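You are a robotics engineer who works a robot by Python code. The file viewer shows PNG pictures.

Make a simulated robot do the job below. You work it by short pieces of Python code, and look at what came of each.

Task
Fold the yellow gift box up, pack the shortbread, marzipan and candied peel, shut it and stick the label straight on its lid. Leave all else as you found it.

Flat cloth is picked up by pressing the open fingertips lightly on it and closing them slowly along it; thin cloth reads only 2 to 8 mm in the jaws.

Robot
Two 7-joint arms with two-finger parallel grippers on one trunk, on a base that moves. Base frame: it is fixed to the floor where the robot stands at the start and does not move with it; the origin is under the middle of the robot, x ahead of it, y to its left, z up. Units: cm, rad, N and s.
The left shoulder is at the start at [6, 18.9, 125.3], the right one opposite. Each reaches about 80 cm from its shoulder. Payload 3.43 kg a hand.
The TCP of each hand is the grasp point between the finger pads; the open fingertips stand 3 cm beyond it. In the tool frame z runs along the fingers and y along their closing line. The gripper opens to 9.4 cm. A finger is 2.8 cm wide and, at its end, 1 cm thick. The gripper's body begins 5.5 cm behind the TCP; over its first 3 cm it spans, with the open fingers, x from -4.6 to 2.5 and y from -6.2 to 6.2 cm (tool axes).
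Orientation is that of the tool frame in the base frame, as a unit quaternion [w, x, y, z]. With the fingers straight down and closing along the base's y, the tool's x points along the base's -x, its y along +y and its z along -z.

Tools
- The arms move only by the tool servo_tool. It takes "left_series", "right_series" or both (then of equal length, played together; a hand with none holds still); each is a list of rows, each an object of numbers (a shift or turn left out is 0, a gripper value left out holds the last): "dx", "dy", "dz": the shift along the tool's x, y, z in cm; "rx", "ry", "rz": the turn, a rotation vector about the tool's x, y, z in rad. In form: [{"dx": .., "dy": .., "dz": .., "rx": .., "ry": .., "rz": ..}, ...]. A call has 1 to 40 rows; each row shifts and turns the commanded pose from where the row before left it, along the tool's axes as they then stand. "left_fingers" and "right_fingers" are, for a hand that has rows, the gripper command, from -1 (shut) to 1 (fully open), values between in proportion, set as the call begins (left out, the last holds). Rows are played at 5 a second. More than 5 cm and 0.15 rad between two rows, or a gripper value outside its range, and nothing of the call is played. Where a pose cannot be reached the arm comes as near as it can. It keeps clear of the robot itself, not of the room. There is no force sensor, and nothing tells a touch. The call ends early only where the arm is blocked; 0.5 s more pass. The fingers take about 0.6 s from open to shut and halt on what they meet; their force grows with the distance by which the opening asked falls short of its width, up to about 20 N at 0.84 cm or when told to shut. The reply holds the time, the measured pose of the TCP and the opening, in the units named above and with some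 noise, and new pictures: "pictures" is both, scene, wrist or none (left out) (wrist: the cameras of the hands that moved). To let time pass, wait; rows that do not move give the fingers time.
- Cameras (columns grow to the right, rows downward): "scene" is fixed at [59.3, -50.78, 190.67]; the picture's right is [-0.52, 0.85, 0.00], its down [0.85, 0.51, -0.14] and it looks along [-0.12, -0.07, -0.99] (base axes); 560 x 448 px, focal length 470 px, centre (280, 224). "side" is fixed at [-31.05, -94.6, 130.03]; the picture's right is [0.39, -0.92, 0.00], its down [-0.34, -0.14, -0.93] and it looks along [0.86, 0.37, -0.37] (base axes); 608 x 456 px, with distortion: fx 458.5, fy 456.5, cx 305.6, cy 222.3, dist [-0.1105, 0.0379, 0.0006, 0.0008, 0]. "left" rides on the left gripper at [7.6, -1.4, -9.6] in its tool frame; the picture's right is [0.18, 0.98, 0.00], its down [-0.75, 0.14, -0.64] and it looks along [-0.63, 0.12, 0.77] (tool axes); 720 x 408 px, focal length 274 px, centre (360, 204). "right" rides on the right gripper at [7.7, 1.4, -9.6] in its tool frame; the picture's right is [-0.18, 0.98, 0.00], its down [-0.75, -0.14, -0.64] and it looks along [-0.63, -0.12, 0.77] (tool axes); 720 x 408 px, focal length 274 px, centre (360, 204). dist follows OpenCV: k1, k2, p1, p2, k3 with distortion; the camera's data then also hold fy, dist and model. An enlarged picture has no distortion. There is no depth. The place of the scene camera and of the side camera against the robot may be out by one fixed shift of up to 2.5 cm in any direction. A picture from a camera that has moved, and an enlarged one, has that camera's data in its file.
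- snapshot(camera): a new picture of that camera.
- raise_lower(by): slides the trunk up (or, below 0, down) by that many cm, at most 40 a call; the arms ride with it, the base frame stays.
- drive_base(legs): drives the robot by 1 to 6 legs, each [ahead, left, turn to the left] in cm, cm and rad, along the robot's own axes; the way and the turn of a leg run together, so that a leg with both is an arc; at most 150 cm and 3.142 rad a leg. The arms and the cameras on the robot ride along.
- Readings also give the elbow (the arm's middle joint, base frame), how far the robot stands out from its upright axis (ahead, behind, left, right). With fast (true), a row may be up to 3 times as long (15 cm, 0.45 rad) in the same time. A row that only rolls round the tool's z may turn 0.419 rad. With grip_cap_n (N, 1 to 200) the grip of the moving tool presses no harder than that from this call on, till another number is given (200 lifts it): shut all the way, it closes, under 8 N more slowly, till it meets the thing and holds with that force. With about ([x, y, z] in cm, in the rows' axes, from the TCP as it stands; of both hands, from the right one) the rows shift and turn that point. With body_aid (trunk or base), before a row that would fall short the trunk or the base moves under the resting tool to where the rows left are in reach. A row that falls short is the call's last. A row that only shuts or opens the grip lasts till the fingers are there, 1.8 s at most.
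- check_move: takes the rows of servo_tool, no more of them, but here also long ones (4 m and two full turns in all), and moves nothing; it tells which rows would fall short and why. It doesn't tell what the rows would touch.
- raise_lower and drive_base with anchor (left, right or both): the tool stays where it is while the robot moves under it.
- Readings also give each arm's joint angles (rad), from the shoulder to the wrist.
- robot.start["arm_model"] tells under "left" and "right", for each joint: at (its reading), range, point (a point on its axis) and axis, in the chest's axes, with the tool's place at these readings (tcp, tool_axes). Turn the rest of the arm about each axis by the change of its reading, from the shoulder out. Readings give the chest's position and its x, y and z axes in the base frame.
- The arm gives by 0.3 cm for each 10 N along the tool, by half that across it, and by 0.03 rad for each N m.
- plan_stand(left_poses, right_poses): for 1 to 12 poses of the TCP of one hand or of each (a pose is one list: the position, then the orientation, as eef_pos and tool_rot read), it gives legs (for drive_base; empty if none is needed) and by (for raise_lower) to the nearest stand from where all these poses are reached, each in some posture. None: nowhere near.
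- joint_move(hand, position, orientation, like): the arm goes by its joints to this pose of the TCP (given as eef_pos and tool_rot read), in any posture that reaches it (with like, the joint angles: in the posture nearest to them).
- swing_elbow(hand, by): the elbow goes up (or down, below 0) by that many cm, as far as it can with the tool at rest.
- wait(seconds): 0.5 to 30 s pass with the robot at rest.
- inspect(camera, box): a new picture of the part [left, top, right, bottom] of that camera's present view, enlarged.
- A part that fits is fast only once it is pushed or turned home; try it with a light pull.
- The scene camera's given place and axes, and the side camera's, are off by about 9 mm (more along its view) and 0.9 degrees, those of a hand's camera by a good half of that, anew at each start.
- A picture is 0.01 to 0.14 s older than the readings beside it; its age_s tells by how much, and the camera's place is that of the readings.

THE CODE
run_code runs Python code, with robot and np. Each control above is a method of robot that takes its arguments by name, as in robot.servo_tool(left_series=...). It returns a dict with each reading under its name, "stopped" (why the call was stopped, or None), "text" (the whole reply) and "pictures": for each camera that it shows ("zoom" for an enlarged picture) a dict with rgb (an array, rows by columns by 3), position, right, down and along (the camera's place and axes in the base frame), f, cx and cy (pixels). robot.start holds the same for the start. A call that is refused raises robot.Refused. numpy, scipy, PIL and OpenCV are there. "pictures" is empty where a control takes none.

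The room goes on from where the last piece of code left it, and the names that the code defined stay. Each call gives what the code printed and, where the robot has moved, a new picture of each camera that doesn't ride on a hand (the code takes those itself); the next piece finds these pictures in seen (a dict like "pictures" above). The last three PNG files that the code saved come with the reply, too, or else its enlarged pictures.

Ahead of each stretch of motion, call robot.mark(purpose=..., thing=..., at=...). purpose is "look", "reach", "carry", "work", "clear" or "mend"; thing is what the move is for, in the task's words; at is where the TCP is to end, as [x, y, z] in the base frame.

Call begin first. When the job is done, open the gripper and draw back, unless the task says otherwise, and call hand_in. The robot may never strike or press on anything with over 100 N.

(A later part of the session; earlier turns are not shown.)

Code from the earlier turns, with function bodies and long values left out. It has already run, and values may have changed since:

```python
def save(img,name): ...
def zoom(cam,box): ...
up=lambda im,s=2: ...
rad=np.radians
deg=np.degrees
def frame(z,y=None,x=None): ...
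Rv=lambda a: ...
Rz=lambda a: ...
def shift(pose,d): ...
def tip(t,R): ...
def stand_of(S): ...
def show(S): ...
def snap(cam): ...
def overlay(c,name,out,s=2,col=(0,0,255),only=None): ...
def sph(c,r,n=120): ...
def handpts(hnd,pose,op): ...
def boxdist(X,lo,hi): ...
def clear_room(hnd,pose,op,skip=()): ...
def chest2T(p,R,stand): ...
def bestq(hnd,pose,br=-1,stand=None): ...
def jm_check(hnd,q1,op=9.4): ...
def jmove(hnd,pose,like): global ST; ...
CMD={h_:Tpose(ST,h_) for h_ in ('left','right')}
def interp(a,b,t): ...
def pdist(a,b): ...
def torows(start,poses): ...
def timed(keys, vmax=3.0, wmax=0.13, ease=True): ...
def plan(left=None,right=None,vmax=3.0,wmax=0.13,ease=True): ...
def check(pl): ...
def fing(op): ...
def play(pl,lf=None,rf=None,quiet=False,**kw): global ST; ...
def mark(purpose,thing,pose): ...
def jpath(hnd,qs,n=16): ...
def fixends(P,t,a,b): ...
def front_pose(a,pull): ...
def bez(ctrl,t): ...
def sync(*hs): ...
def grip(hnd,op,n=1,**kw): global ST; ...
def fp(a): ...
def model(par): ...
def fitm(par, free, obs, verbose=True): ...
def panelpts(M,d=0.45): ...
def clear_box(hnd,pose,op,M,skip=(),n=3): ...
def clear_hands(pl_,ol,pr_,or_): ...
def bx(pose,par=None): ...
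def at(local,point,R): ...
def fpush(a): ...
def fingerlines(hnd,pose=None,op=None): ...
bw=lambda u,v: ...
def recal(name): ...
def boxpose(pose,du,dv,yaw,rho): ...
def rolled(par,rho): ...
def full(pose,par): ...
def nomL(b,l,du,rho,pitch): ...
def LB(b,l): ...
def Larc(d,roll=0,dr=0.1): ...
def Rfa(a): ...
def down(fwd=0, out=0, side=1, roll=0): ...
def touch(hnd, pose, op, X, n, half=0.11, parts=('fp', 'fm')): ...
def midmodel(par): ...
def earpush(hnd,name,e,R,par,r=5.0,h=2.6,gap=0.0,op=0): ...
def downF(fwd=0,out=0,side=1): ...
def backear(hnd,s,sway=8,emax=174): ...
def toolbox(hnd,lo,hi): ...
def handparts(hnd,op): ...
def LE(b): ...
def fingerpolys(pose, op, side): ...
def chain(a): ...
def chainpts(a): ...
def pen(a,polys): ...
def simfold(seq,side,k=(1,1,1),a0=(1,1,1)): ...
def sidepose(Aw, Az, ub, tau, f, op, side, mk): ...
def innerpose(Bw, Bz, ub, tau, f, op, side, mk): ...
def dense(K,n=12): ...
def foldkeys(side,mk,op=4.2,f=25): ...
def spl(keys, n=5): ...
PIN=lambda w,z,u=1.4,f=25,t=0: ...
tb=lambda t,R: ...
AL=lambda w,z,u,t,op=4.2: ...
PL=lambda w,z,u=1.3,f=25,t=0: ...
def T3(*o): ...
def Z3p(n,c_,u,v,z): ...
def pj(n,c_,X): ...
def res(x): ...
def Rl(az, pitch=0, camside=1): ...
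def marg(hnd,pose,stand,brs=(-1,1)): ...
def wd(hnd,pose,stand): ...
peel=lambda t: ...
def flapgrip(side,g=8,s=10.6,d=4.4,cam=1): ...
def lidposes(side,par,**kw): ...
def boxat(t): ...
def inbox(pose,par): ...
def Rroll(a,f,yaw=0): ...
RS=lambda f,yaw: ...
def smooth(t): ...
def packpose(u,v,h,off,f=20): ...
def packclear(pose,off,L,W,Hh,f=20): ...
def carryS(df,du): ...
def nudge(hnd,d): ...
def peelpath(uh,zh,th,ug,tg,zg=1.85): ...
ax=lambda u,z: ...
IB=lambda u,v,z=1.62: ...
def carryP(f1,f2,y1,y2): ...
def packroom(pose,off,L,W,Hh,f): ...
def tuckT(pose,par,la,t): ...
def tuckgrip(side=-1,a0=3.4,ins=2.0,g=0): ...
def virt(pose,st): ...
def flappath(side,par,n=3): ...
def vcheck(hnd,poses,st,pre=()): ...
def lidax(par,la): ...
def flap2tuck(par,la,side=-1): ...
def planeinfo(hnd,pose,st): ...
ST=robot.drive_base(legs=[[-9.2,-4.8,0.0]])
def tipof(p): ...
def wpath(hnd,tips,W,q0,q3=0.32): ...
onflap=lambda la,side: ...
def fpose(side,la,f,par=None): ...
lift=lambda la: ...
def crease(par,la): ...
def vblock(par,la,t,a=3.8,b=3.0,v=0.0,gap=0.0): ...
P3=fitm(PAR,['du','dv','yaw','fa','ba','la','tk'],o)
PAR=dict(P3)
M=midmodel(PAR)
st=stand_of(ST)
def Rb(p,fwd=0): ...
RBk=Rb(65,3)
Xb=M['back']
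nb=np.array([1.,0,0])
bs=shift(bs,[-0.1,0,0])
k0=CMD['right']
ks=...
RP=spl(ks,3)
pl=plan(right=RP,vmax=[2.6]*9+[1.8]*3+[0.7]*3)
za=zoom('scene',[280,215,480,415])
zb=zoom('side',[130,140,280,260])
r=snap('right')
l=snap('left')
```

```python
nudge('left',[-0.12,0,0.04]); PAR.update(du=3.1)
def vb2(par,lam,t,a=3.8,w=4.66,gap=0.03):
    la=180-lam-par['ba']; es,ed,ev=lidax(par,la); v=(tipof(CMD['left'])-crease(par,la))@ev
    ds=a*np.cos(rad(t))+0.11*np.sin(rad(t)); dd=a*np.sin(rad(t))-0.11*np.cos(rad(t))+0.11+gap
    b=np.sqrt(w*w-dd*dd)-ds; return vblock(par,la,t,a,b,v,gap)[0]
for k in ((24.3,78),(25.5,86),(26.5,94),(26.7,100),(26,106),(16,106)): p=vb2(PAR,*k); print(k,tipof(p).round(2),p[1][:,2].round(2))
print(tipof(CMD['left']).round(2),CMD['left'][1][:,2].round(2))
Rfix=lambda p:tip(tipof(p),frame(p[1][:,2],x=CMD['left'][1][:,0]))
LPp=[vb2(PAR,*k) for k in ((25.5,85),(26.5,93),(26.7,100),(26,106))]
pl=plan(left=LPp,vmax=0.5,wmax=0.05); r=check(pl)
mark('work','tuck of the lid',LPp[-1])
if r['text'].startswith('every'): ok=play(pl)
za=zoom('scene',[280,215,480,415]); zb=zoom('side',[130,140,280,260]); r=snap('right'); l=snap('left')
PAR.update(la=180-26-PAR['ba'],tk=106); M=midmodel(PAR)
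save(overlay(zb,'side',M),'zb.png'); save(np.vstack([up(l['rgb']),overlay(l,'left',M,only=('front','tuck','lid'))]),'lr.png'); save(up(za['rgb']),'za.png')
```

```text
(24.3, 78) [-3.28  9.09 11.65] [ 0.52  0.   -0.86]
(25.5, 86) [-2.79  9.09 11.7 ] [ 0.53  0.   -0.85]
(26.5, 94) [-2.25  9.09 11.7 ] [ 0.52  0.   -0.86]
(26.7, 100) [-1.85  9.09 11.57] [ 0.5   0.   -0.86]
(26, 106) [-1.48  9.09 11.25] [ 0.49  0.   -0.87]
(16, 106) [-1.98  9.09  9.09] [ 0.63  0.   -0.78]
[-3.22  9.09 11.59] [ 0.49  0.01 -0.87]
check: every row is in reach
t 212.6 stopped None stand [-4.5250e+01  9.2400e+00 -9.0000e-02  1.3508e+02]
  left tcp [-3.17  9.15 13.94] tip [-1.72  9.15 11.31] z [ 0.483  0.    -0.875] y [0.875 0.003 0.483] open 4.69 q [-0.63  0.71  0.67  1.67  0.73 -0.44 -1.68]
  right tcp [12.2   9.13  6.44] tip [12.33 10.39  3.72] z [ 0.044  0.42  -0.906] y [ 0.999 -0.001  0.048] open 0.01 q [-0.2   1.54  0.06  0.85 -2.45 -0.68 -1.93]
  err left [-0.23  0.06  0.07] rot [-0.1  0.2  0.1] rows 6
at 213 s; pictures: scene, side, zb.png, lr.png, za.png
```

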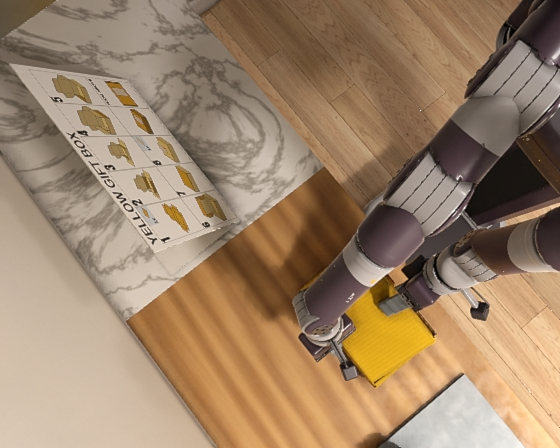

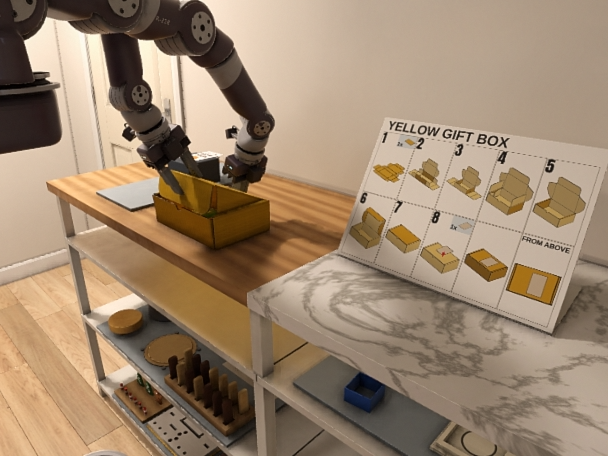

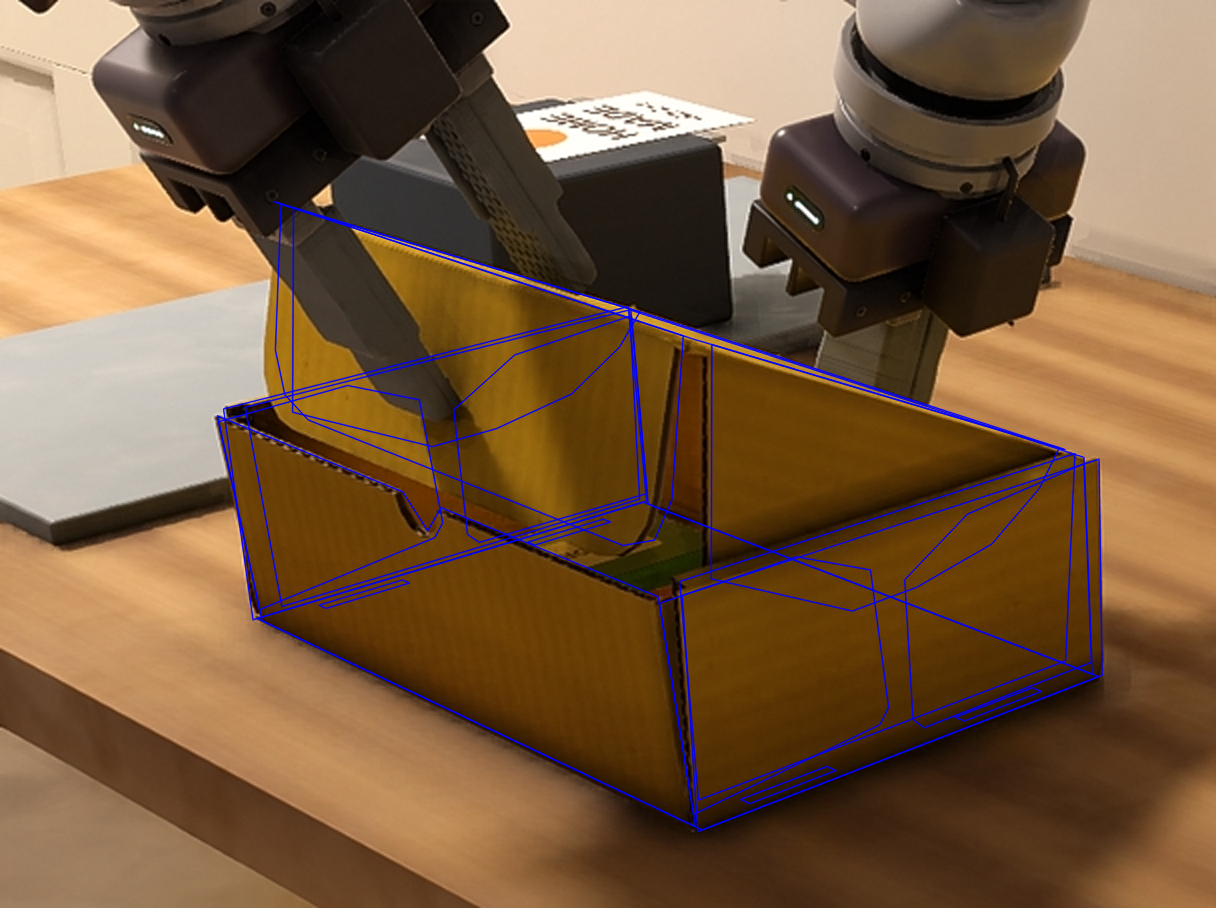

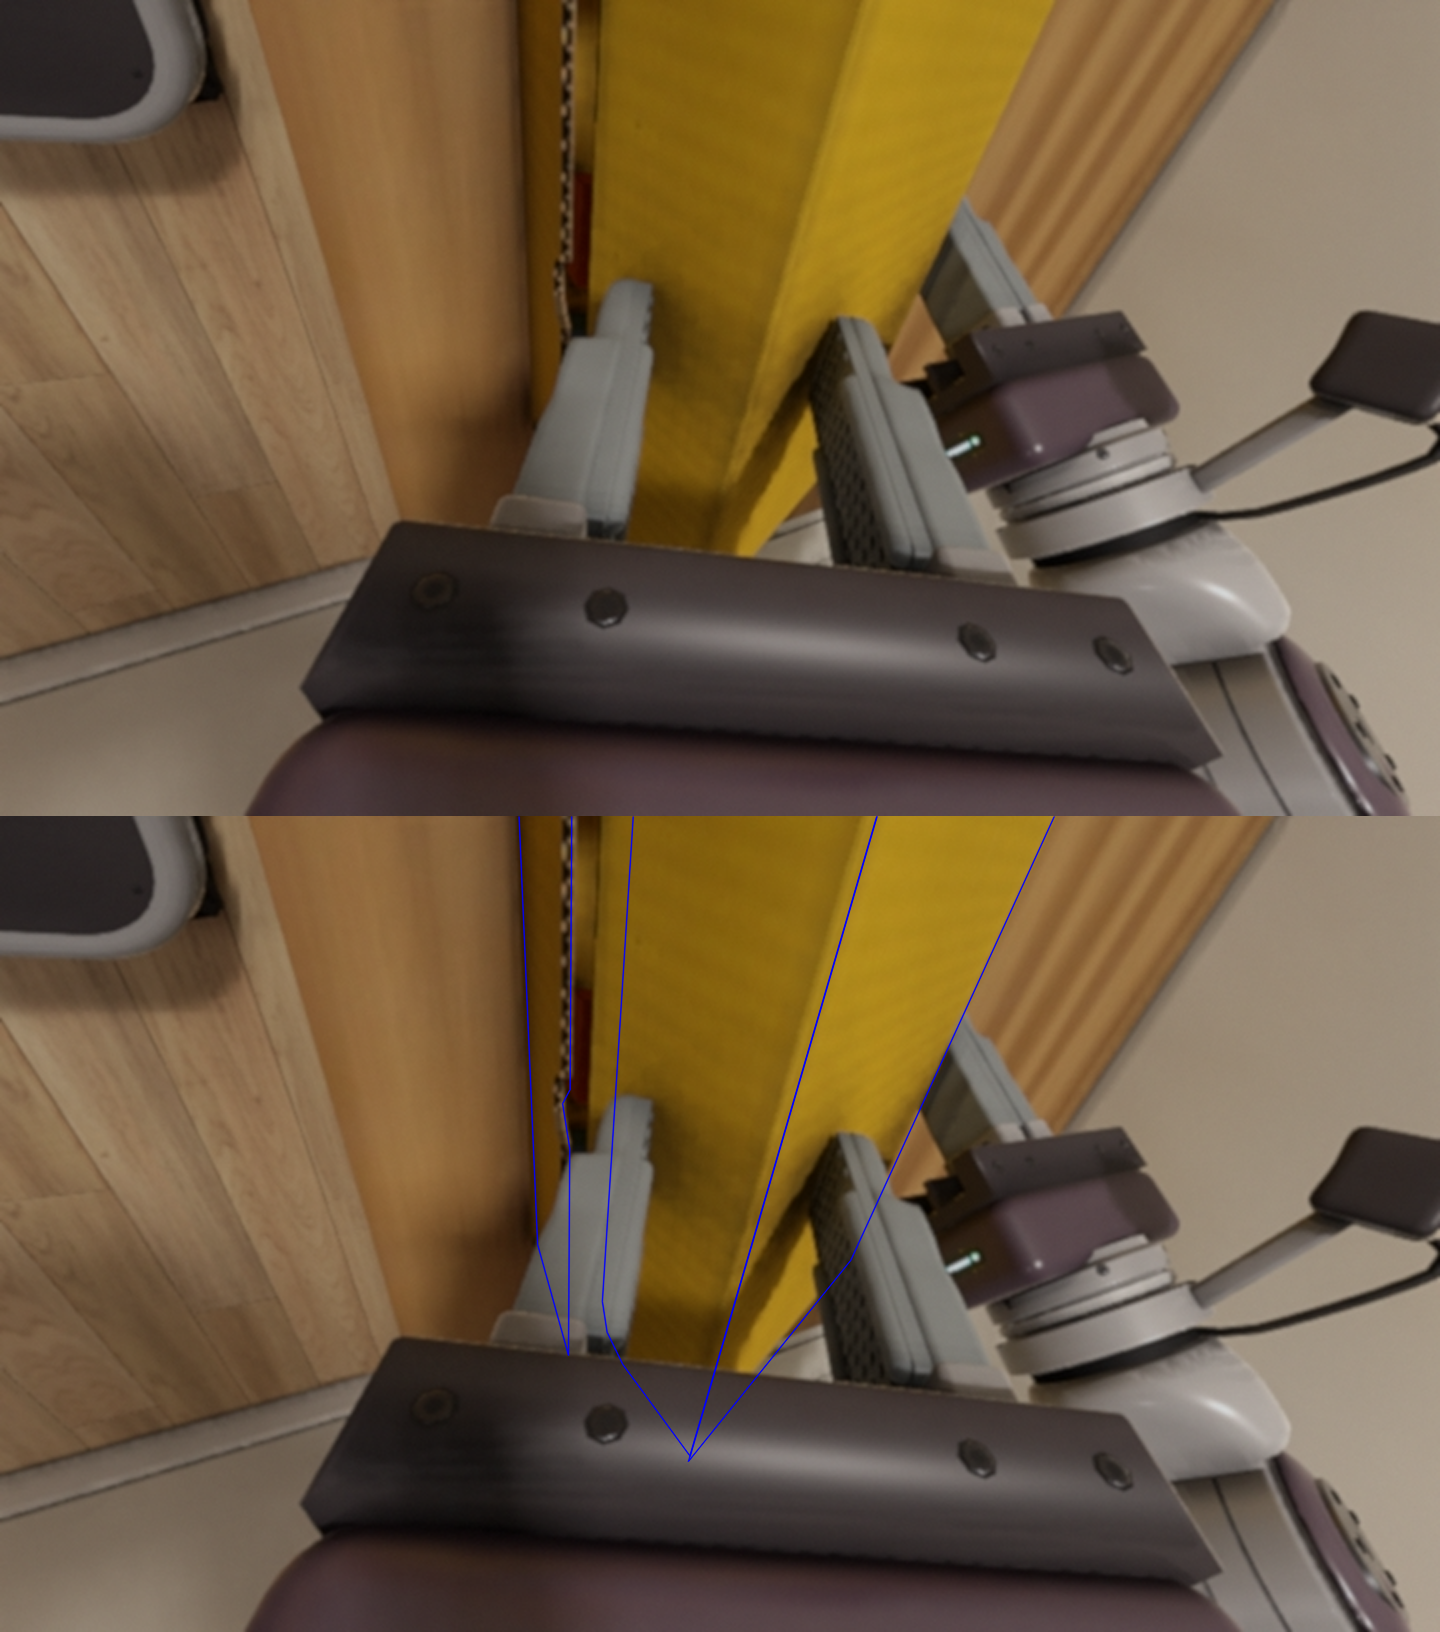

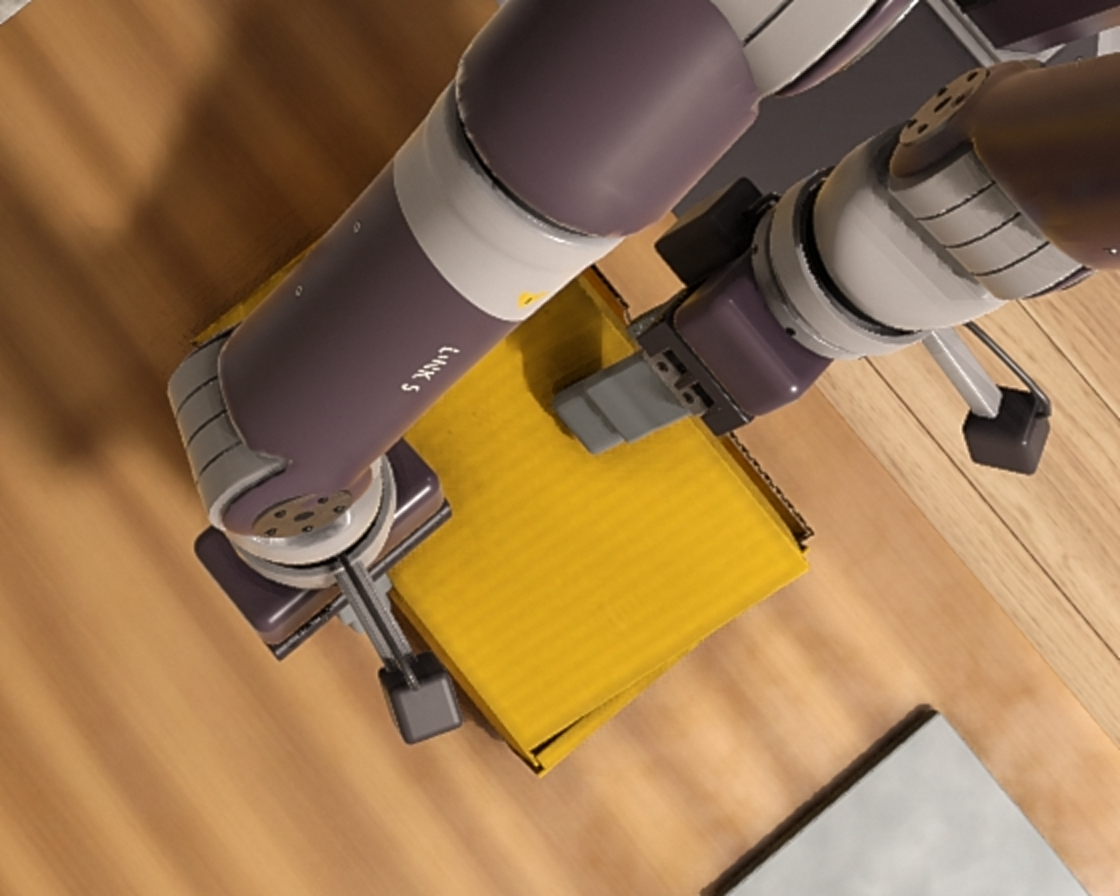

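```python
PC={**PAR,'la':180-PAR['ba'],'tk':92}; MC=midmodel(PC)
LABC=np.array([22.89,39.64,8.43])
def labgrip(yaw,ov,pitch=0,cs=-1,gap=0.25):
    R=Rl(90-yaw,pitch,cs); vt=35.81+ov; uc=26.1+gap+1.45/np.cos(rad(yaw))+(vt-34.7)*np.tan(rad(yaw)); return tip([uc,vt,8.43],R)
def labplace(g,par,h=1.65,dv=-2.0):
    return bx(shift(g,np.array([0,dv,7.42+h])-LABC),par)
for yaw in (6,10,14):
    g=labgrip(yaw,2.0); p=labplace(g,PAR); print('yaw',yaw,tipof(g).round(2),tipof(p).round(2),g[1][:,0].round(2),clear_box('right',p,0,MC,n=3),clear_room('right',g,1.6,skip=(('fp','label'),('fm','label'))))
    for vr in (16,20,24,28):
        print('   v',vr,' | '.join('z%d %.2f(%.1f) %.2f'%(cz,marg('right',g,(-36.5,vr,0,cz),(-1,))[0],wd('right',g,(-36.5,vr,0,cz)),marg('right',p,(-36.5,vr,0,cz),(-1,))[0]) for cz in (106,110,114,118,124)))
```

```text
yaw 6 [28.13 37.81  8.43] [8.35 4.55 9.07] [ 0.99 -0.1   0.  ] [(0.2, 'body', 'outR'), (0.2, 'fp', 'inR'), (0.3, 'fp', 'dustR')] (0.42, 'fp', 'plate')
   v 16 z106 -1.00(59.7) 0.33 | z110 -1.00(60.4) 0.35 | z114 -1.00(61.4) 0.36 | z118 -1.00(62.7) 0.37 | z124 -1.00(65.0) 0.37
   v 20 z106 0.26(58.6) 0.27 | z110 -1.00(59.4) 0.30 | z114 -1.00(60.4) 0.32 | z118 -1.00(61.7) 0.32 | z124 -1.00(64.1) 0.34
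   v 24 z106 0.33(57.8) 0.22 | z110 0.26(58.6) 0.24 | z114 -1.00(59.7) 0.26 | z118 -1.00(61.0) 0.28 | z124 -1.00(63.3) 0.28
   v 28 z106 0.39(57.3) 0.15 | z110 0.29(58.1) 0.17 | z114 0.12(59.2) 0.19 | z118 -1.00(60.5) 0.21 | z124 -1.00(62.9) 0.21
yaw 10 [28.37 37.81  8.43] [8.59 4.55 9.07] [ 0.98 -0.17  0.  ] [(0.1, 'body', 'outR'), (0.2, 'fp', 'inR'), (0.3, 'cube', 'outR')] (0.42, 'fp', 'plate')
   v 16 z106 0.29(58.4) 0.35 | z110 0.12(59.2) 0.37 | z114 -1.00(60.2) 0.38 | z118 -1.00(61.5) 0.39 | z124 -1.00(63.9) 0.39
   v 20 z106 0.39(57.3) 0.31 | z110 0.29(58.1) 0.34 | z114 0.12(59.2) 0.35 | z118 -1.00(60.5) 0.35 | z124 -1.00(62.9) 0.36
   v 24 z106 0.43(56.5) 0.26 | z110 0.40(57.3) 0.28 | z114 0.26(58.4) 0.30 | z118 -1.00(59.7) 0.31 | z124 -1.00(62.1) 0.31
   v 28 z106 0.51(56.0) 0.20 | z110 0.42(56.8) 0.22 | z114 0.32(57.9) 0.23 | z118 0.10(59.2) 0.25 | z124 -1.00(61.7) 0.25
yaw 14 [28.62 37.81  8.43] [8.84 4.55 9.07] [ 0.97 -0.24  0.  ] [(0.1, 'body', 'eBR'), (0.1, 'body', 'outR'), (0.2, 'cube', 'inR')] (0.4, 'fp', 'plate')
   v 16 z106 0.38(57.2) 0.38 | z110 0.31(58.0) 0.40 | z114 0.16(59.1) 0.40 | z118 -1.00(60.4) 0.41 | z124 -1.00(62.8) 0.41
   v 20 z106 0.49(56.1) 0.34 | z110 0.39(56.9) 0.37 | z114 0.32(58.0) 0.38 | z118 -0.02(59.4) 0.38 | z124 -1.00(61.8) 0.39
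   v 24 z106 0.54(55.3) 0.30 | z110 0.46(56.1) 0.31 | z114 0.40(57.2) 0.33 | z118 0.27(58.5) 0.34 | z124 -1.00(61.0) 0.34
   v 28 z106 0.53(54.7) 0.24 | z110 0.51(55.5) 0.26 | z114 0.42(56.6) 0.27 | z118 0.36(58.0) 0.29 | z124 -1.00(60.5) 0.29
at 213 s; pictures: none, as the robot has not moved
```

```python
wV=4.68
def onlid(par,lam,eps,su,w=wV,v=None,dz=0.0):
    la=180-lam-par['ba']; es,ed,ev=lidax(par,la); c=crease(par,la); v=(tipof(CMD['left'])-c)@ev if v is None else v
    Pu=c+v*ev-(14.9-su)*es-0.11*ed+[0,0,dz]; Rm=Rz(par['yaw']); z=Rm@np.array([np.cos(rad(eps)),0,-np.sin(rad(eps))]); y=Rm@np.array([np.sin(rad(eps)),0,np.cos(rad(eps))])
    return tip(Pu-w/2*y,frame(z,x=ev))
K1=[vb2(PAR,*k) for k in ((24.5,107.5),(22,108.5),(19.5,108),(18,107))]
p=K1[-1]; es,ed,ev=lidax(PAR,180-18-PAR['ba']); su=14.9+(tipof(p)+wV/2*p[1][:,1]-crease(PAR,180-18-PAR['ba']))@es; e0=deg(np.arcsin(-p[1][2,2])); print(su,e0)
K2=[onlid(PAR,l_,e_,su) for l_,e_ in ((16.8,e0+5),(15,e0+11),(13,e0+17))]
K3=[onlid(PAR,l_,e_,su) for l_,e_ in ((10,77),(7,83),(4,88),(1.5,90),(0,90))]
for p,l_ in zip(K1+K2+K3,(24.5,22,19.5,18,16.8,15,13,10,7,4,1.5,0)):
    Mi=midmodel({**PAR,'la':180-l_-PAR['ba'],'tk':97})
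    print(l_,tipof(p).round(2),clear_box('left',shift(p,[-0.2,0,0]),wV,{'front':Mi['front']},n=1),clear_hands(p,wV,CMD['right'],0))
print(robot.check_move(left_series=torows(CMD['left'],K1+K2+K3))['text'][:300])
pl=plan(left=K1+K2,vmax=0.7,wmax=0.09); r=check(pl)
mark('work','lid',K2[-1])
if r['text'].startswith('every'): ok=play(pl)
zb=zoom('side',[130,140,280,260]); l=snap('left')
save(up(zb['rgb']),'zb.png'); save(up(l['rgb']),'l.png')
```

```text
11.199720477183769 53.23786980200408
24.5 [-1.47  9.1  10.9 ] [(2.1, 'fm', 'front')] (5.4, 'fp', 'body')
22 [-1.54  9.09 10.35] [(1.4, 'fm', 'front')] (5.6, 'fp', 'body')
19.5 [-1.7   9.09  9.82] [(0.8, 'fm', 'front')] (5.8, 'fp', 'body')
18 [-1.83  9.09  9.51] [(0.5, 'fm', 'front')] (6.0, 'fp', 'body')
16.8 [-2.03  9.09  9.42] [(0.4, 'fm', 'front')] (6.1, 'fp', 'body')
15 [-2.25  9.09  9.3 ] [(0.7, 'fm', 'front')] (6.2, 'fp', 'body')
13 [-2.44  9.09  9.15] [(1.0, 'fm', 'front')] (6.3, 'fp', 'body')
10 [-2.64  9.09  8.84] [(1.1, 'fm', 'front')] (6.3, 'fp', 'body')
7 [-2.78  9.09  8.5 ] [(1.0, 'fm', 'front')] (5.5, 'body', 'body')
4 [-2.86  9.09  8.12] [(0.9, 'fm', 'front')] (4.8, 'body', 'body')
1.5 [-2.89  9.09  7.71] [(0.6, 'fm', 'front')] (4.5, 'body', 'body')
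0 [-2.89  9.09  7.42] [(0.4, 'fm', 'front')] (4.5, 'body', 'body')
left hand would fall short: row 10, 11 (row 10: joint 7 at its end (1 is at the shoulder); short by 0.4 cm and 0.07 rad; another posture of the arm reaches the last pose; with body_aid the robot looks for a place from which the rows are in reach)
check: every row is in reach
t 214.5 stopped None stand [-4.5210e+01  9.2400e+00 -9.0000e-02  1.3508e+02]
  left tcp [-3.44  9.14 11.94] tip [-2.42  9.15  9.12] z [ 0.342  0.002 -0.94 ] y [ 0.94  -0.001  0.342] open 4.68 q [-0.58  0.82  0.53  1.66  0.85 -0.26 -1.84]
  right tcp [12.11  9.08  6.27] tip [12.23 10.34  3.55] z [ 0.04   0.42  -0.907] y [0.999 0.003 0.046] open 0.01 q [-0.2   1.54  0.06  0.85 -2.44 -0.68 -1.94]
  err left [ 0.02  0.05 -0.03] rot [ 0.1 -0.2 -0.1] rows 8
at 215 s; pictures: scene, side, zb.png, l.png
```

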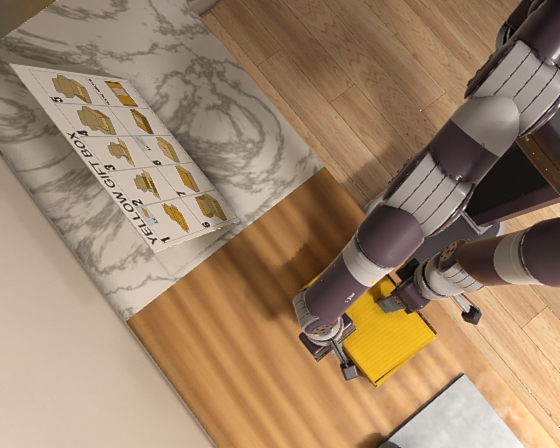

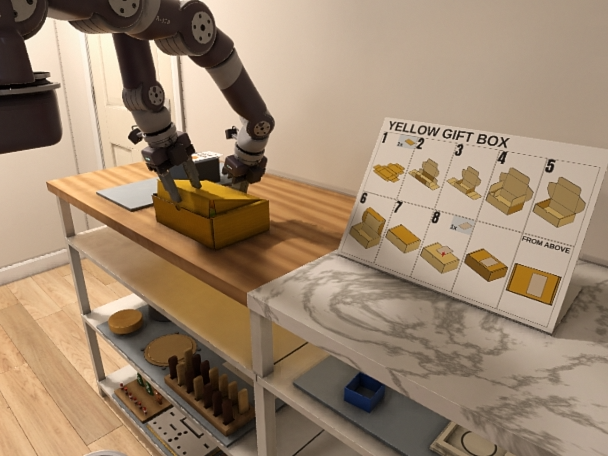

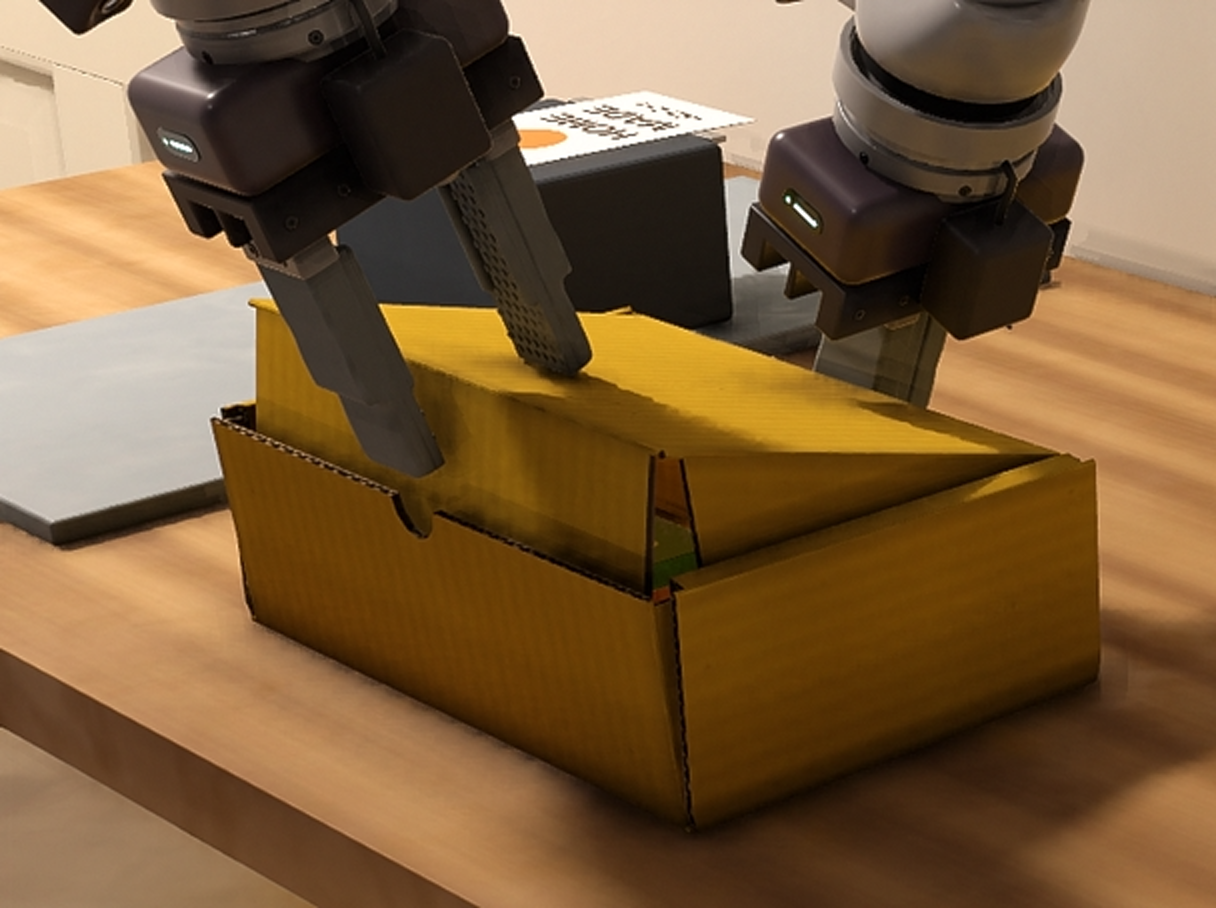

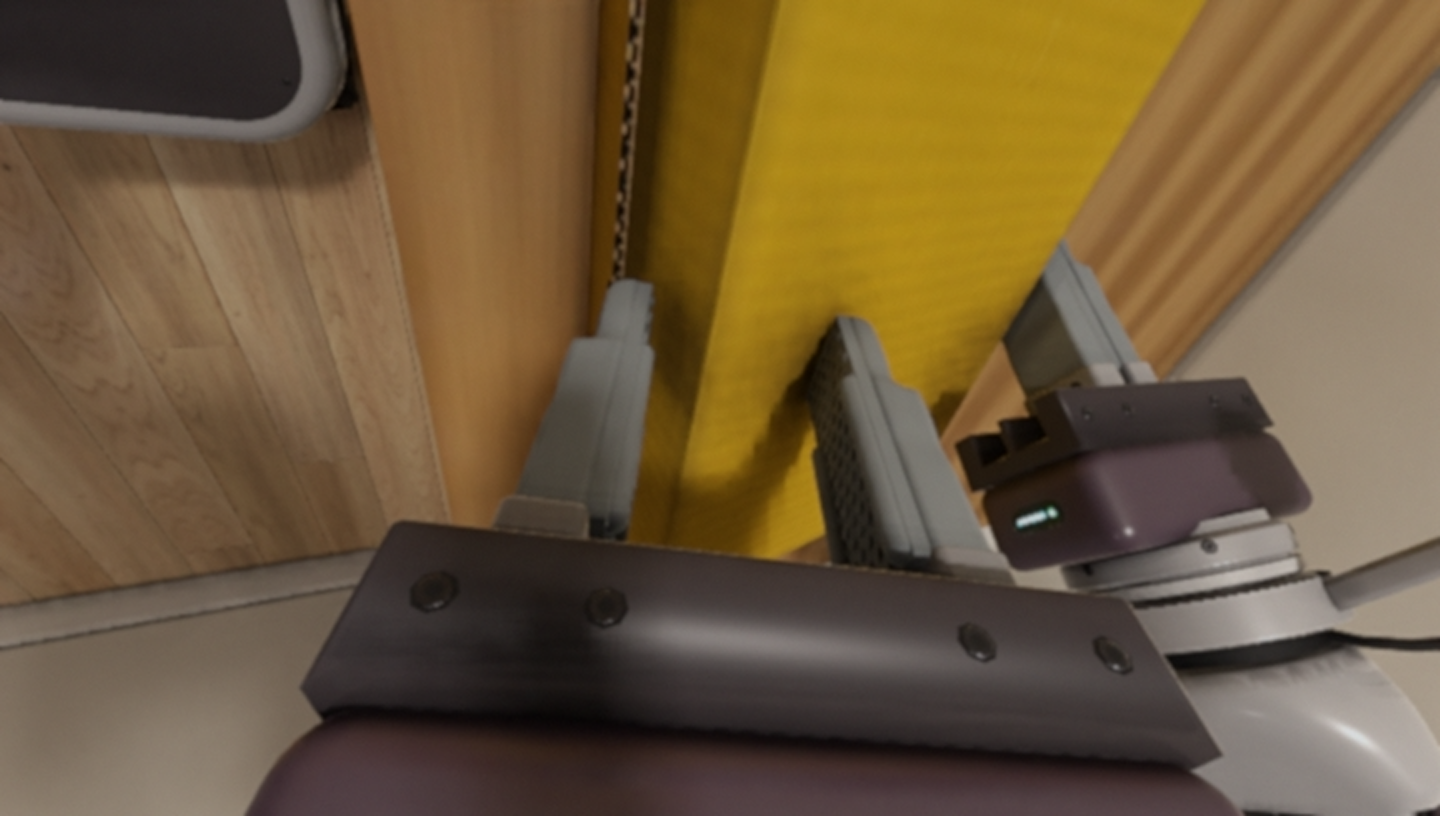

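```python
def Rp(eps,yaw=0,cam='left'):
    z=Rz(yaw)@np.array([np.cos(rad(eps)),0,-np.sin(rad(eps))])
    x={'left':Rz(yaw)@np.array([0,1.,0]),'top':np.array([0,0,1.]) if eps<85 else Rz(yaw)@np.array([1.,0,0]),'under':np.array([0,0,-1.]) if eps<85 else Rz(yaw)@np.array([-1.,0,0])}[cam]
    return frame(z,x=x)
for cz in (109,118):
  for cam in ('left','under'):
    for eps,yaw in ((45,0),(55,0),(65,0),(75,0),(90,0),(50,-25),(60,-25)):
        s=''
        for tp in ([-1.5,6.4,7.5],[7.5,6.4,7.5],[2,30,18]):
            ps=tip(tp,Rp(eps,yaw,cam)); m,q=marg('left',ps,(-36.5,26,0,cz),(-1,)); m2,q2=marg('left',ps,(-36.5,26,0,cz),(1,)); s+=' | %.2f %s (%.2f)'%(m,q[4:].round(1),m2)
        print(cz,cam,eps,yaw,s)
```

```text
109 left 45 0  | 0.44 [ 2.  -0.8 -2.6] (0.16) | 0.32 [ 1.9 -0.7 -2.7] (0.24) | 0.12 [ 1.8 -0.5 -2.8] (0.12)
109 left 55 0  | 0.19 [ 2.2 -0.7 -2.8] (0.24) | 0.16 [ 2.5 -1.   2.8] (0.26) | 0.10 [ 2.3 -0.5  2.9] (0.10)
109 left 65 0  | 0.13 [ 2.7 -1.1  2.9] (0.24) | 0.20 [ 2.7 -0.8  2.8] (0.20) | 0.13 [ 2.7 -0.6  2.4] (0.16)
109 left 75 0  | 0.03 [ 2.8 -0.8  2.8] (0.16) | -0.02 [ 2.9 -0.9  2.6] (0.07) | -0.10 [ 3.  -0.8  2.2] (0.14)
109 left 90 0  | -0.28 [ 3.1 -1.5  2.5] (-0.04) | -0.28 [ 3.1 -1.7  2.4] (-0.26) | -0.28 [ 3.1 -1.7  2. ] (-0.13)
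109 left 50 -25  | 0.35 [ 1.6 -0.4 -2.6] (0.54) | 0.32 [ 2.4 -0.4  2.7] (0.63) | -0.18 [-3.  -0.1  1.5] (0.12)
109 left 60 -25  | 0.30 [ 2.5 -0.5  2.7] (0.54) | 0.30 [ 2.6 -0.4  2.5] (0.51) | -0.26 [-3.1 -0.4  1.5] (0.08)
109 under 45 0  | 0.67 [ 2.  -0.8 -1. ] (0.16) | 0.71 [ 2.  -0.7 -1.2] (0.24) | 0.12 [ 1.8 -0.5 -1.2] (0.12)
109 under 55 0  | 0.62 [ 2.2 -0.7 -1.3] (0.24) | 0.53 [ 2.3 -0.7 -1.6] (0.26) | 0.10 [ 2.3 -0.5 -1.8] (0.10)
109 under 65 0  | 0.33 [ 2.5 -0.7 -1.6] (0.24) | 0.24 [ 2.6 -0.8 -1.9] (0.20) | 0.13 [ 2.7 -0.6 -2.3] (0.16)
109 under 75 0  | 0.03 [ 2.8 -0.8 -1.9] (0.16) | -0.02 [ 2.9 -0.9 -2.1] (0.07) | -0.10 [ 3.  -0.8 -2.5] (0.14)
109 under 90 0  | -0.28 [ 3.1 -1.5 -2.2] (-0.04) | -0.28 [ 3.1 -1.7 -2.4] (-0.26) | -0.28 [ 3.1 -1.7 -2.7] (-0.13)
109 under 50 -25  | 0.57 [ 1.6 -0.4 -1.1] (0.54) | 0.63 [ 1.9 -0.3 -1.5] (0.63) | -0.18 [-3.  -0.1  3. ] (0.12)
109 under 60 -25  | 0.52 [ 2.3 -0.4 -1.8] (0.54) | 0.30 [ 2.6 -0.4 -2.2] (0.51) | -0.26 [-3.1 -0.4  3.1] (0.08)
118 left 45 0  | 0.67 [ 1.8 -0.8 -2.3] (0.21) | 0.51 [ 1.8 -0.7 -2.5] (0.29) | 0.20 [ 1.1 -0.6 -2. ] (0.20)
118 left 55 0  | 0.43 [ 2.  -0.6 -2.6] (0.35) | 0.21 [ 2.1 -0.6 -2.8] (0.38) | 0.24 [ 1.5 -0.4 -2.5] (0.24)
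118 left 65 0  | 0.08 [ 2.3 -0.6 -2.9] (0.39) | 0.20 [ 2.7 -0.8  2.8] (0.35) | 0.19 [ 2.4 -0.4  2.8] (0.31)
118 left 75 0  | 0.10 [ 2.8 -0.6  2.9] (0.36) | 0.03 [ 2.8 -0.7  2.7] (0.23) | -0.00 [ 2.9 -0.5  2.3] (0.39)
118 left 90 0  | -0.28 [ 3.1 -1.4  2.5] (0.13) | -0.28 [ 3.1 -1.4  2.4] (-0.04) | -0.28 [ 3.1 -1.4  2. ] (0.17)
118 left 50 -25  | 0.74 [ 1.2 -0.5 -2.2] (0.53) | 0.61 [ 1.2 -0.3 -2.4] (0.65) | 0.15 [-0.  -0.3 -1.6] (-0.21)
118 left 60 -25  | 0.28 [ 1.7 -0.3 -2.7] (0.65) | 0.36 [ 2.4 -0.3  2.6] (0.68) | 0.24 [-1.6 -0.  -0. ] (0.18)
118 under 45 0  | 0.83 [ 1.8 -0.8 -0.8] (0.21) | 0.88 [ 1.8 -0.7 -1. ] (0.29) | 0.20 [ 1.1 -0.6 -0.4] (0.20)
118 under 55 0  | 0.79 [ 2.1 -0.7 -1.1] (0.35) | 0.70 [ 2.2 -0.6 -1.4] (0.38) | 0.24 [ 1.5 -0.4 -0.9] (0.24)
118 under 65 0  | 0.48 [ 2.4 -0.6 -1.4] (0.39) | 0.35 [ 2.5 -0.6 -1.7] (0.35) | 0.31 [ 2.4 -0.3 -1.8] (0.31)
118 under 75 0  | 0.13 [ 2.7 -0.6 -1.8] (0.36) | 0.03 [ 2.8 -0.7 -2.1] (0.23) | -0.00 [ 2.9 -0.5 -2.4] (0.39)
118 under 90 0  | -0.28 [ 3.1 -1.4 -2.2] (0.13) | -0.28 [ 3.1 -1.4 -2.4] (-0.04) | -0.28 [ 3.1 -1.4 -2.7] (0.17)
118 under 50 -25  | 0.74 [ 1.2 -0.5 -0.6] (0.53) | 0.76 [ 1.3 -0.3 -1. ] (0.65) | 0.15 [-0.  -0.3  0. ] (-0.21)
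118 under 60 -25  | 0.72 [ 1.8 -0.3 -1.3] (0.65) | 0.63 [ 2.2 -0.3 -1.9] (0.68) | 0.24 [-1.6 -0.   1.6] (0.24)
at 215 s; pictures: none, as the robot has not moved
```

```python
st=stand_of(ST); S2=(-36.6,26.0,0,109.0); dS=np.array([S2[0]-st[0],S2[1]-st[1],0])
for tp in ([4,31,13],[8,31,13],[8,31,16]):
    for eps,yaw in ((35,0),(45,0),(55,0),(45,12)):
        ps=tip(tp,Rp(eps,yaw,'under')); print(tp,eps,yaw,' | '.join('%.2f %s'%(lambda r:(r[0],r[1].round(1)))(marg('left',ps,(S2[0],S2[1],0,cz),(-1,))) for cz in (135,122,109)))
for tp,pt in (([23,27,19],10),([22,27,17],15),([24,28,18],20)):
    ps=tip(tp,Rl(76,pt,-1)); print(tp,pt,' | '.join('%.2f %s'%(lambda r:(r[0],r[1].round(1)))(marg('right',ps,(S2[0],S2[1],0,cz),(-1,))) for cz in (135,122,109)),round(wd('right',ps,(S2[0],S2[1],0,135)),1))
```

```text
[4, 31, 13] 35 0 0.75 [-0.7  0.8  0.9  1.8  0.6 -1.2  0.2] | 0.48 [-0.7  0.2  0.9  2.1  0.7 -1.   0. ] | 0.19 [-0.7 -0.1  0.5  2.4  1.  -0.7 -0.4]
[4, 31, 13] 45 0 0.74 [-0.7  0.6  0.9  1.8  0.6 -1.   0.2] | 0.45 [-0.7  0.1  0.8  2.1  0.7 -0.7 -0.1] | 0.20 [-0.7 -0.1  0.3  2.4  1.3 -0.5 -0.7]
[4, 31, 13] 55 0 0.76 [-0.6  0.5  0.9  1.8  0.5 -0.7  0.1] | 0.45 [-0.6  0.1  0.7  2.1  0.8 -0.4 -0.3] | 0.28 [-0.6 -0.   0.2  2.3  1.9 -0.3 -1.5]
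[4, 31, 13] 45 12 0.76 [-0.8  0.6  0.9  1.7  0.9 -0.9  0.1] | 0.50 [-0.8  0.2  0.7  2.1  1.1 -0.7 -0.2] | 0.27 [-0.8 -0.   0.4  2.2  1.6 -0.6 -0.9]
[8, 31, 13] 35 0 0.77 [-0.6  0.8  0.8  1.8  0.5 -1.2  0.2] | 0.54 [-0.6  0.2  0.9  2.   0.6 -0.9 -0. ] | 0.27 [-0.6 -0.   0.5  2.2  0.9 -0.6 -0.4]
[8, 31, 13] 45 0 0.79 [-0.6  0.7  0.8  1.8  0.5 -0.9  0.1] | 0.50 [-0.6  0.2  0.8  2.   0.7 -0.6 -0.2] | 0.31 [-0.6 -0.   0.3  2.2  1.3 -0.4 -0.8]
[8, 31, 13] 55 0 0.82 [-0.5  0.6  0.8  1.7  0.5 -0.6 -0. ] | 0.51 [-0.5  0.3  0.5  2.1  0.8 -0.4 -0.3] | 0.34 [-0.5  0.   0.3  2.1  2.  -0.3 -1.6]
[8, 31, 13] 45 12 0.83 [-0.7  0.7  0.8  1.7  0.8 -0.8  0. ] | 0.57 [-0.7  0.3  0.7  1.9  1.1 -0.7 -0.3] | 0.33 [-0.7  0.   0.4  2.1  1.6 -0.6 -0.9]
[8, 31, 16] 35 0 0.73 [-0.6  0.6  0.9  1.8  0.6 -1.1  0.1] | 0.45 [-0.6  0.2  0.7  2.1  0.7 -0.9 -0.1] | 0.22 [-0.6 -0.   0.3  2.3  1.  -0.6 -0.5]
[8, 31, 16] 45 0 0.73 [-0.6  0.5  0.9  1.8  0.5 -0.8  0. ] | 0.43 [-0.6  0.2  0.6  2.1  0.7 -0.6 -0.2] | 0.22 [-0.6 -0.1  0.4  2.2  1.6 -0.4 -1.1]
[8, 31, 16] 55 0 0.76 [-0.5  0.4  0.9  1.7  0.6 -0.5 -0.1] | 0.46 [-0.5  0.2  0.5  2.1  1.  -0.3 -0.5] | 0.23 [-0.5 -0.1  0.4  2.   2.3 -0.4 -1.9]
[8, 31, 16] 45 12 0.82 [-0.7  0.6  0.8  1.7  0.9 -0.8 -0. ] | 0.49 [-0.7  0.3  0.5  2.1  1.1 -0.6 -0.3] | 0.35 [-0.7  0.   0.2  2.2  1.8 -0.6 -1.1]
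[23, 27, 19] 10 0.62 [ 0.1  1.3  0.5  0.7 -1.5 -1.3 -1. ] | 0.69 [ 0.1  0.8  0.8  0.8 -1.5 -1.3 -0.8] | 0.69 [ 0.1  0.6  0.6  1.  -1.6 -1.3 -0.6] 53.8
[22, 27, 17] 15 0.64 [ 0.   1.3  0.5  0.8 -1.5 -1.2 -1. ] | 0.76 [ 0.   0.8  0.8  0.9 -1.6 -1.2 -0.8] | 0.75 [ 0.   0.5  0.7  1.  -1.7 -1.3 -0.6] 52.9
[24, 28, 18] 20 0.60 [ 0.   1.3  0.5  0.7 -1.6 -1.2 -0.9] | 0.77 [ 0.   0.8  0.7  0.9 -1.7 -1.2 -0.7] | 0.80 [ 0.   0.5  0.7  0.9 -1.8 -1.2 -0.4] 53.6
at 215 s; pictures: none, as the robot has not moved
```

```python
w2=7.4; su=10.1
KL=[onlid(PAR,l_,e_,su,w=w2) for l_,e_ in ((13.5,70),(10,72),(6.5,73),(3,74))]
Rpark=shift(tip([23,27,18],Rl(78,12,-1)),-dS); k0=CMD['right']
ks=[k0,tip(tipof(k0)+[1.0,-0.8,3.2],k0[1]),tip([14.6,9.4,11.5],interp(k0,Rpark,0.35)[1]),Rpark]
RP=spl(ks,4)
Lr=plan(left=KL,vmax=0.42)['left']; Rr=plan(right=RP,vmax=1.8,wmax=0.14)['right']; print(len(Lr),len(Rr))
Lr=[CMD['left']]*1+Lr; N=max(len(Lr),len(Rr)); Lr+=[Lr[-1]]*(N-len(Lr)); Rr+=[Rr[-1]]*(N-len(Rr))
Mi=midmodel({**PAR,'la':180-13-PAR['ba'],'tk':97})
for a,b in zip(Lr,Rr): print(tipof(a).round(1),clear_box('left',a,w2,{'front':Mi['front']},n=1),tipof(b).round(1),clear_box('right',b,0,Mi,n=1),clear_room('right',b,0),clear_hands(a,w2,b,0))
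pl={'left':Lr,'right':Rr}; r=check(pl)
```

```text
7 17
[-2.4  9.1  9.1] [(1.0, 'fm', 'front')] [12.6 10.1  4.6] [(0.3, 'fm', 'back')] (3.98, 'fm', 'table') (5.4, 'fp', 'body')
[-2.5  9.1  9. ] [(1.0, 'fm', 'front')] [13.1  9.7  6.3] [(1.1, 'fm', 'back')] (5.63, 'fm', 'table') (6.2, 'fp', 'body')
[-2.6  9.1  8.6] [(1.0, 'fm', 'front')] [13.5  9.4  7.6] [(1.8, 'fm', 'back')] (6.96, 'fm', 'table') (7.5, 'fp', 'body')
[-2.7  9.1  8.2] [(1.1, 'fm', 'front')] [13.8  9.3  8.6] [(2.1, 'fm', 'back')] (7.81, 'fp', 'table') (8.8, 'fp', 'body')
[-2.8  9.1  7.8] [(1.3, 'fm', 'front')] [14.1  9.3  9.5] [(2.7, 'fm', 'back')] (8.59, 'fp', 'table') (9.6, 'fp', 'body')
[-2.9  9.1  7.4] [(1.4, 'fm', 'front')] [14.4  9.3 10.4] [(3.4, 'fm', 'lid')] (9.32, 'fp', 'table') (10.4, 'fp', 'body')
[-3.   9.1  7.1] [(1.5, 'fm', 'front')] [14.5  9.4 11.2] [(4.2, 'fm', 'lid')] (10.06, 'fp', 'table') (11.0, 'fp', 'body')
[-3.   9.1  6.9] [(1.6, 'fm', 'front')] [14.6  9.5 12. ] [(5.0, 'fm', 'back')] (9.87, 'wrist', 'card2') (11.5, 'body', 'body')
[-3.   9.1  6.9] [(1.6, 'fm', 'front')] [14.7  9.5 12.7] [(5.5, 'fm', 'lid')] (8.84, 'wrist', 'card2') (11.8, 'fp', 'fm')
[-3.   9.1  6.9] [(1.6, 'fm', 'front')] [14.7  9.6 13.4] [(5.9, 'fp', 'lid')] (7.84, 'wrist', 'card2') (12.0, 'fp', 'fm')
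[-3.   9.1  6.9] [(1.6, 'fm', 'front')] [14.7  9.7 14.1] [(6.4, 'fp', 'back')] (7.01, 'wrist', 'card2') (12.2, 'fp', 'fm')
[-3.   9.1  6.9] [(1.6, 'fm', 'front')] [14.7  9.8 14.8] [(6.9, 'fp', 'lid')] (6.36, 'wrist', 'card2') (12.1, 'body', 'cube')
[-3.   9.1  6.9] [(1.6, 'fm', 'front')] [14.6  9.9 15.5] [(7.3, 'body', 'lid')] (5.84, 'wrist', 'card2') (11.7, 'body', 'cube')
[-3.   9.1  6.9] [(1.6, 'fm', 'front')] [14.6 10.  16.3] [(7.1, 'body', 'back')] (5.53, 'wrist', 'card2') (11.2, 'body', 'cube')
[-3.   9.1  6.9] [(1.6, 'fm', 'front')] [14.5 10.1 17. ] [(7.1, 'body', 'back')] (5.61, 'wrist', 'card2') (10.8, 'body', 'cube')
[-3.   9.1  6.9] [(1.6, 'fm', 'front')] [14.4 10.2 17.7] [(7.3, 'body', 'lid')] (6.02, 'wrist', 'card2') (10.2, 'body', 'cube')
[-3.   9.1  6.9] [(1.6, 'fm', 'front')] [14.4 10.2 18. ] [(7.3, 'body', 'lid')] (6.24, 'wrist', 'card2') (10.0, 'body', 'cube')
check: every row is in reach
at 215 s; pictures: scene, side
```

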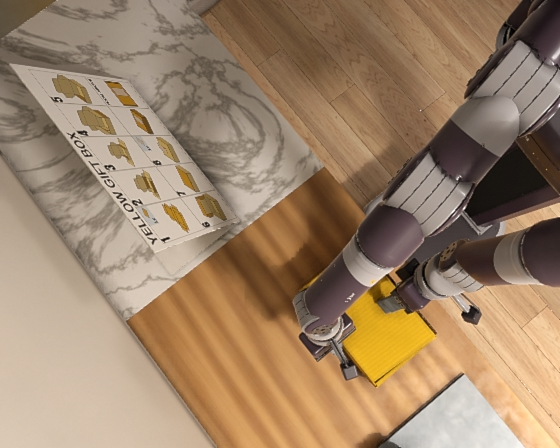

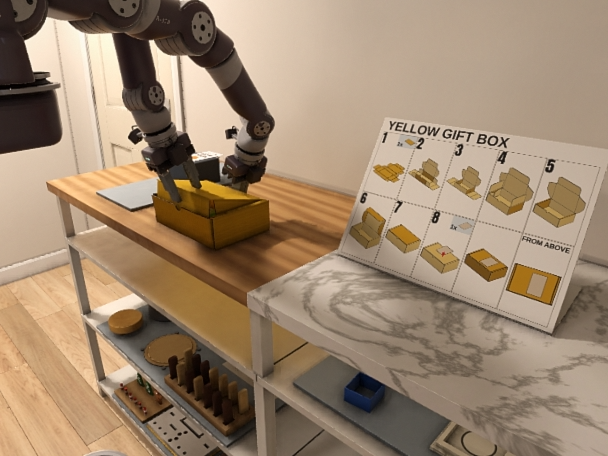

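```python
mark('work','lid',Lr[-1]); ok=play({'left':Lr[:8],'right':Rr[:8]},lf=w2)
zb=zoom('side',[130,140,280,260]); l=snap('left')
save(up(zb['rgb']),'zb.png'); save(up(l['rgb']),'l.png')
```

```text
t 217.0 stopped None stand [-4.5140e+01  9.3000e+00 -9.0000e-02  1.3545e+02]
  left tcp [-3.92  8.98  9.84] tip [-3.07  8.98  6.96] z [ 0.284  0.    -0.959] y [ 0.959 -0.002  0.284] open 7.44 q [-0.57  0.92  0.5   1.61  0.87 -0.21 -1.87]
  right tcp [14.79  7.32 13.81] tip [14.52  9.5  11.77] z [-0.089  0.726 -0.682] y [ 0.797 -0.358 -0.486] open 0.01 q [-0.04  1.83 -0.17  0.42 -2.28 -1.28 -1.29]
  err left [-0.1  -0.11  0.03] rot [ 0.  -0.5 -0.2] rows 8
  err right [-0.09  0.05 -0.19] rot [-0.5  0.1  0.1] rows 8
at 217 s; pictures: scene, side, zb.png, l.png
```

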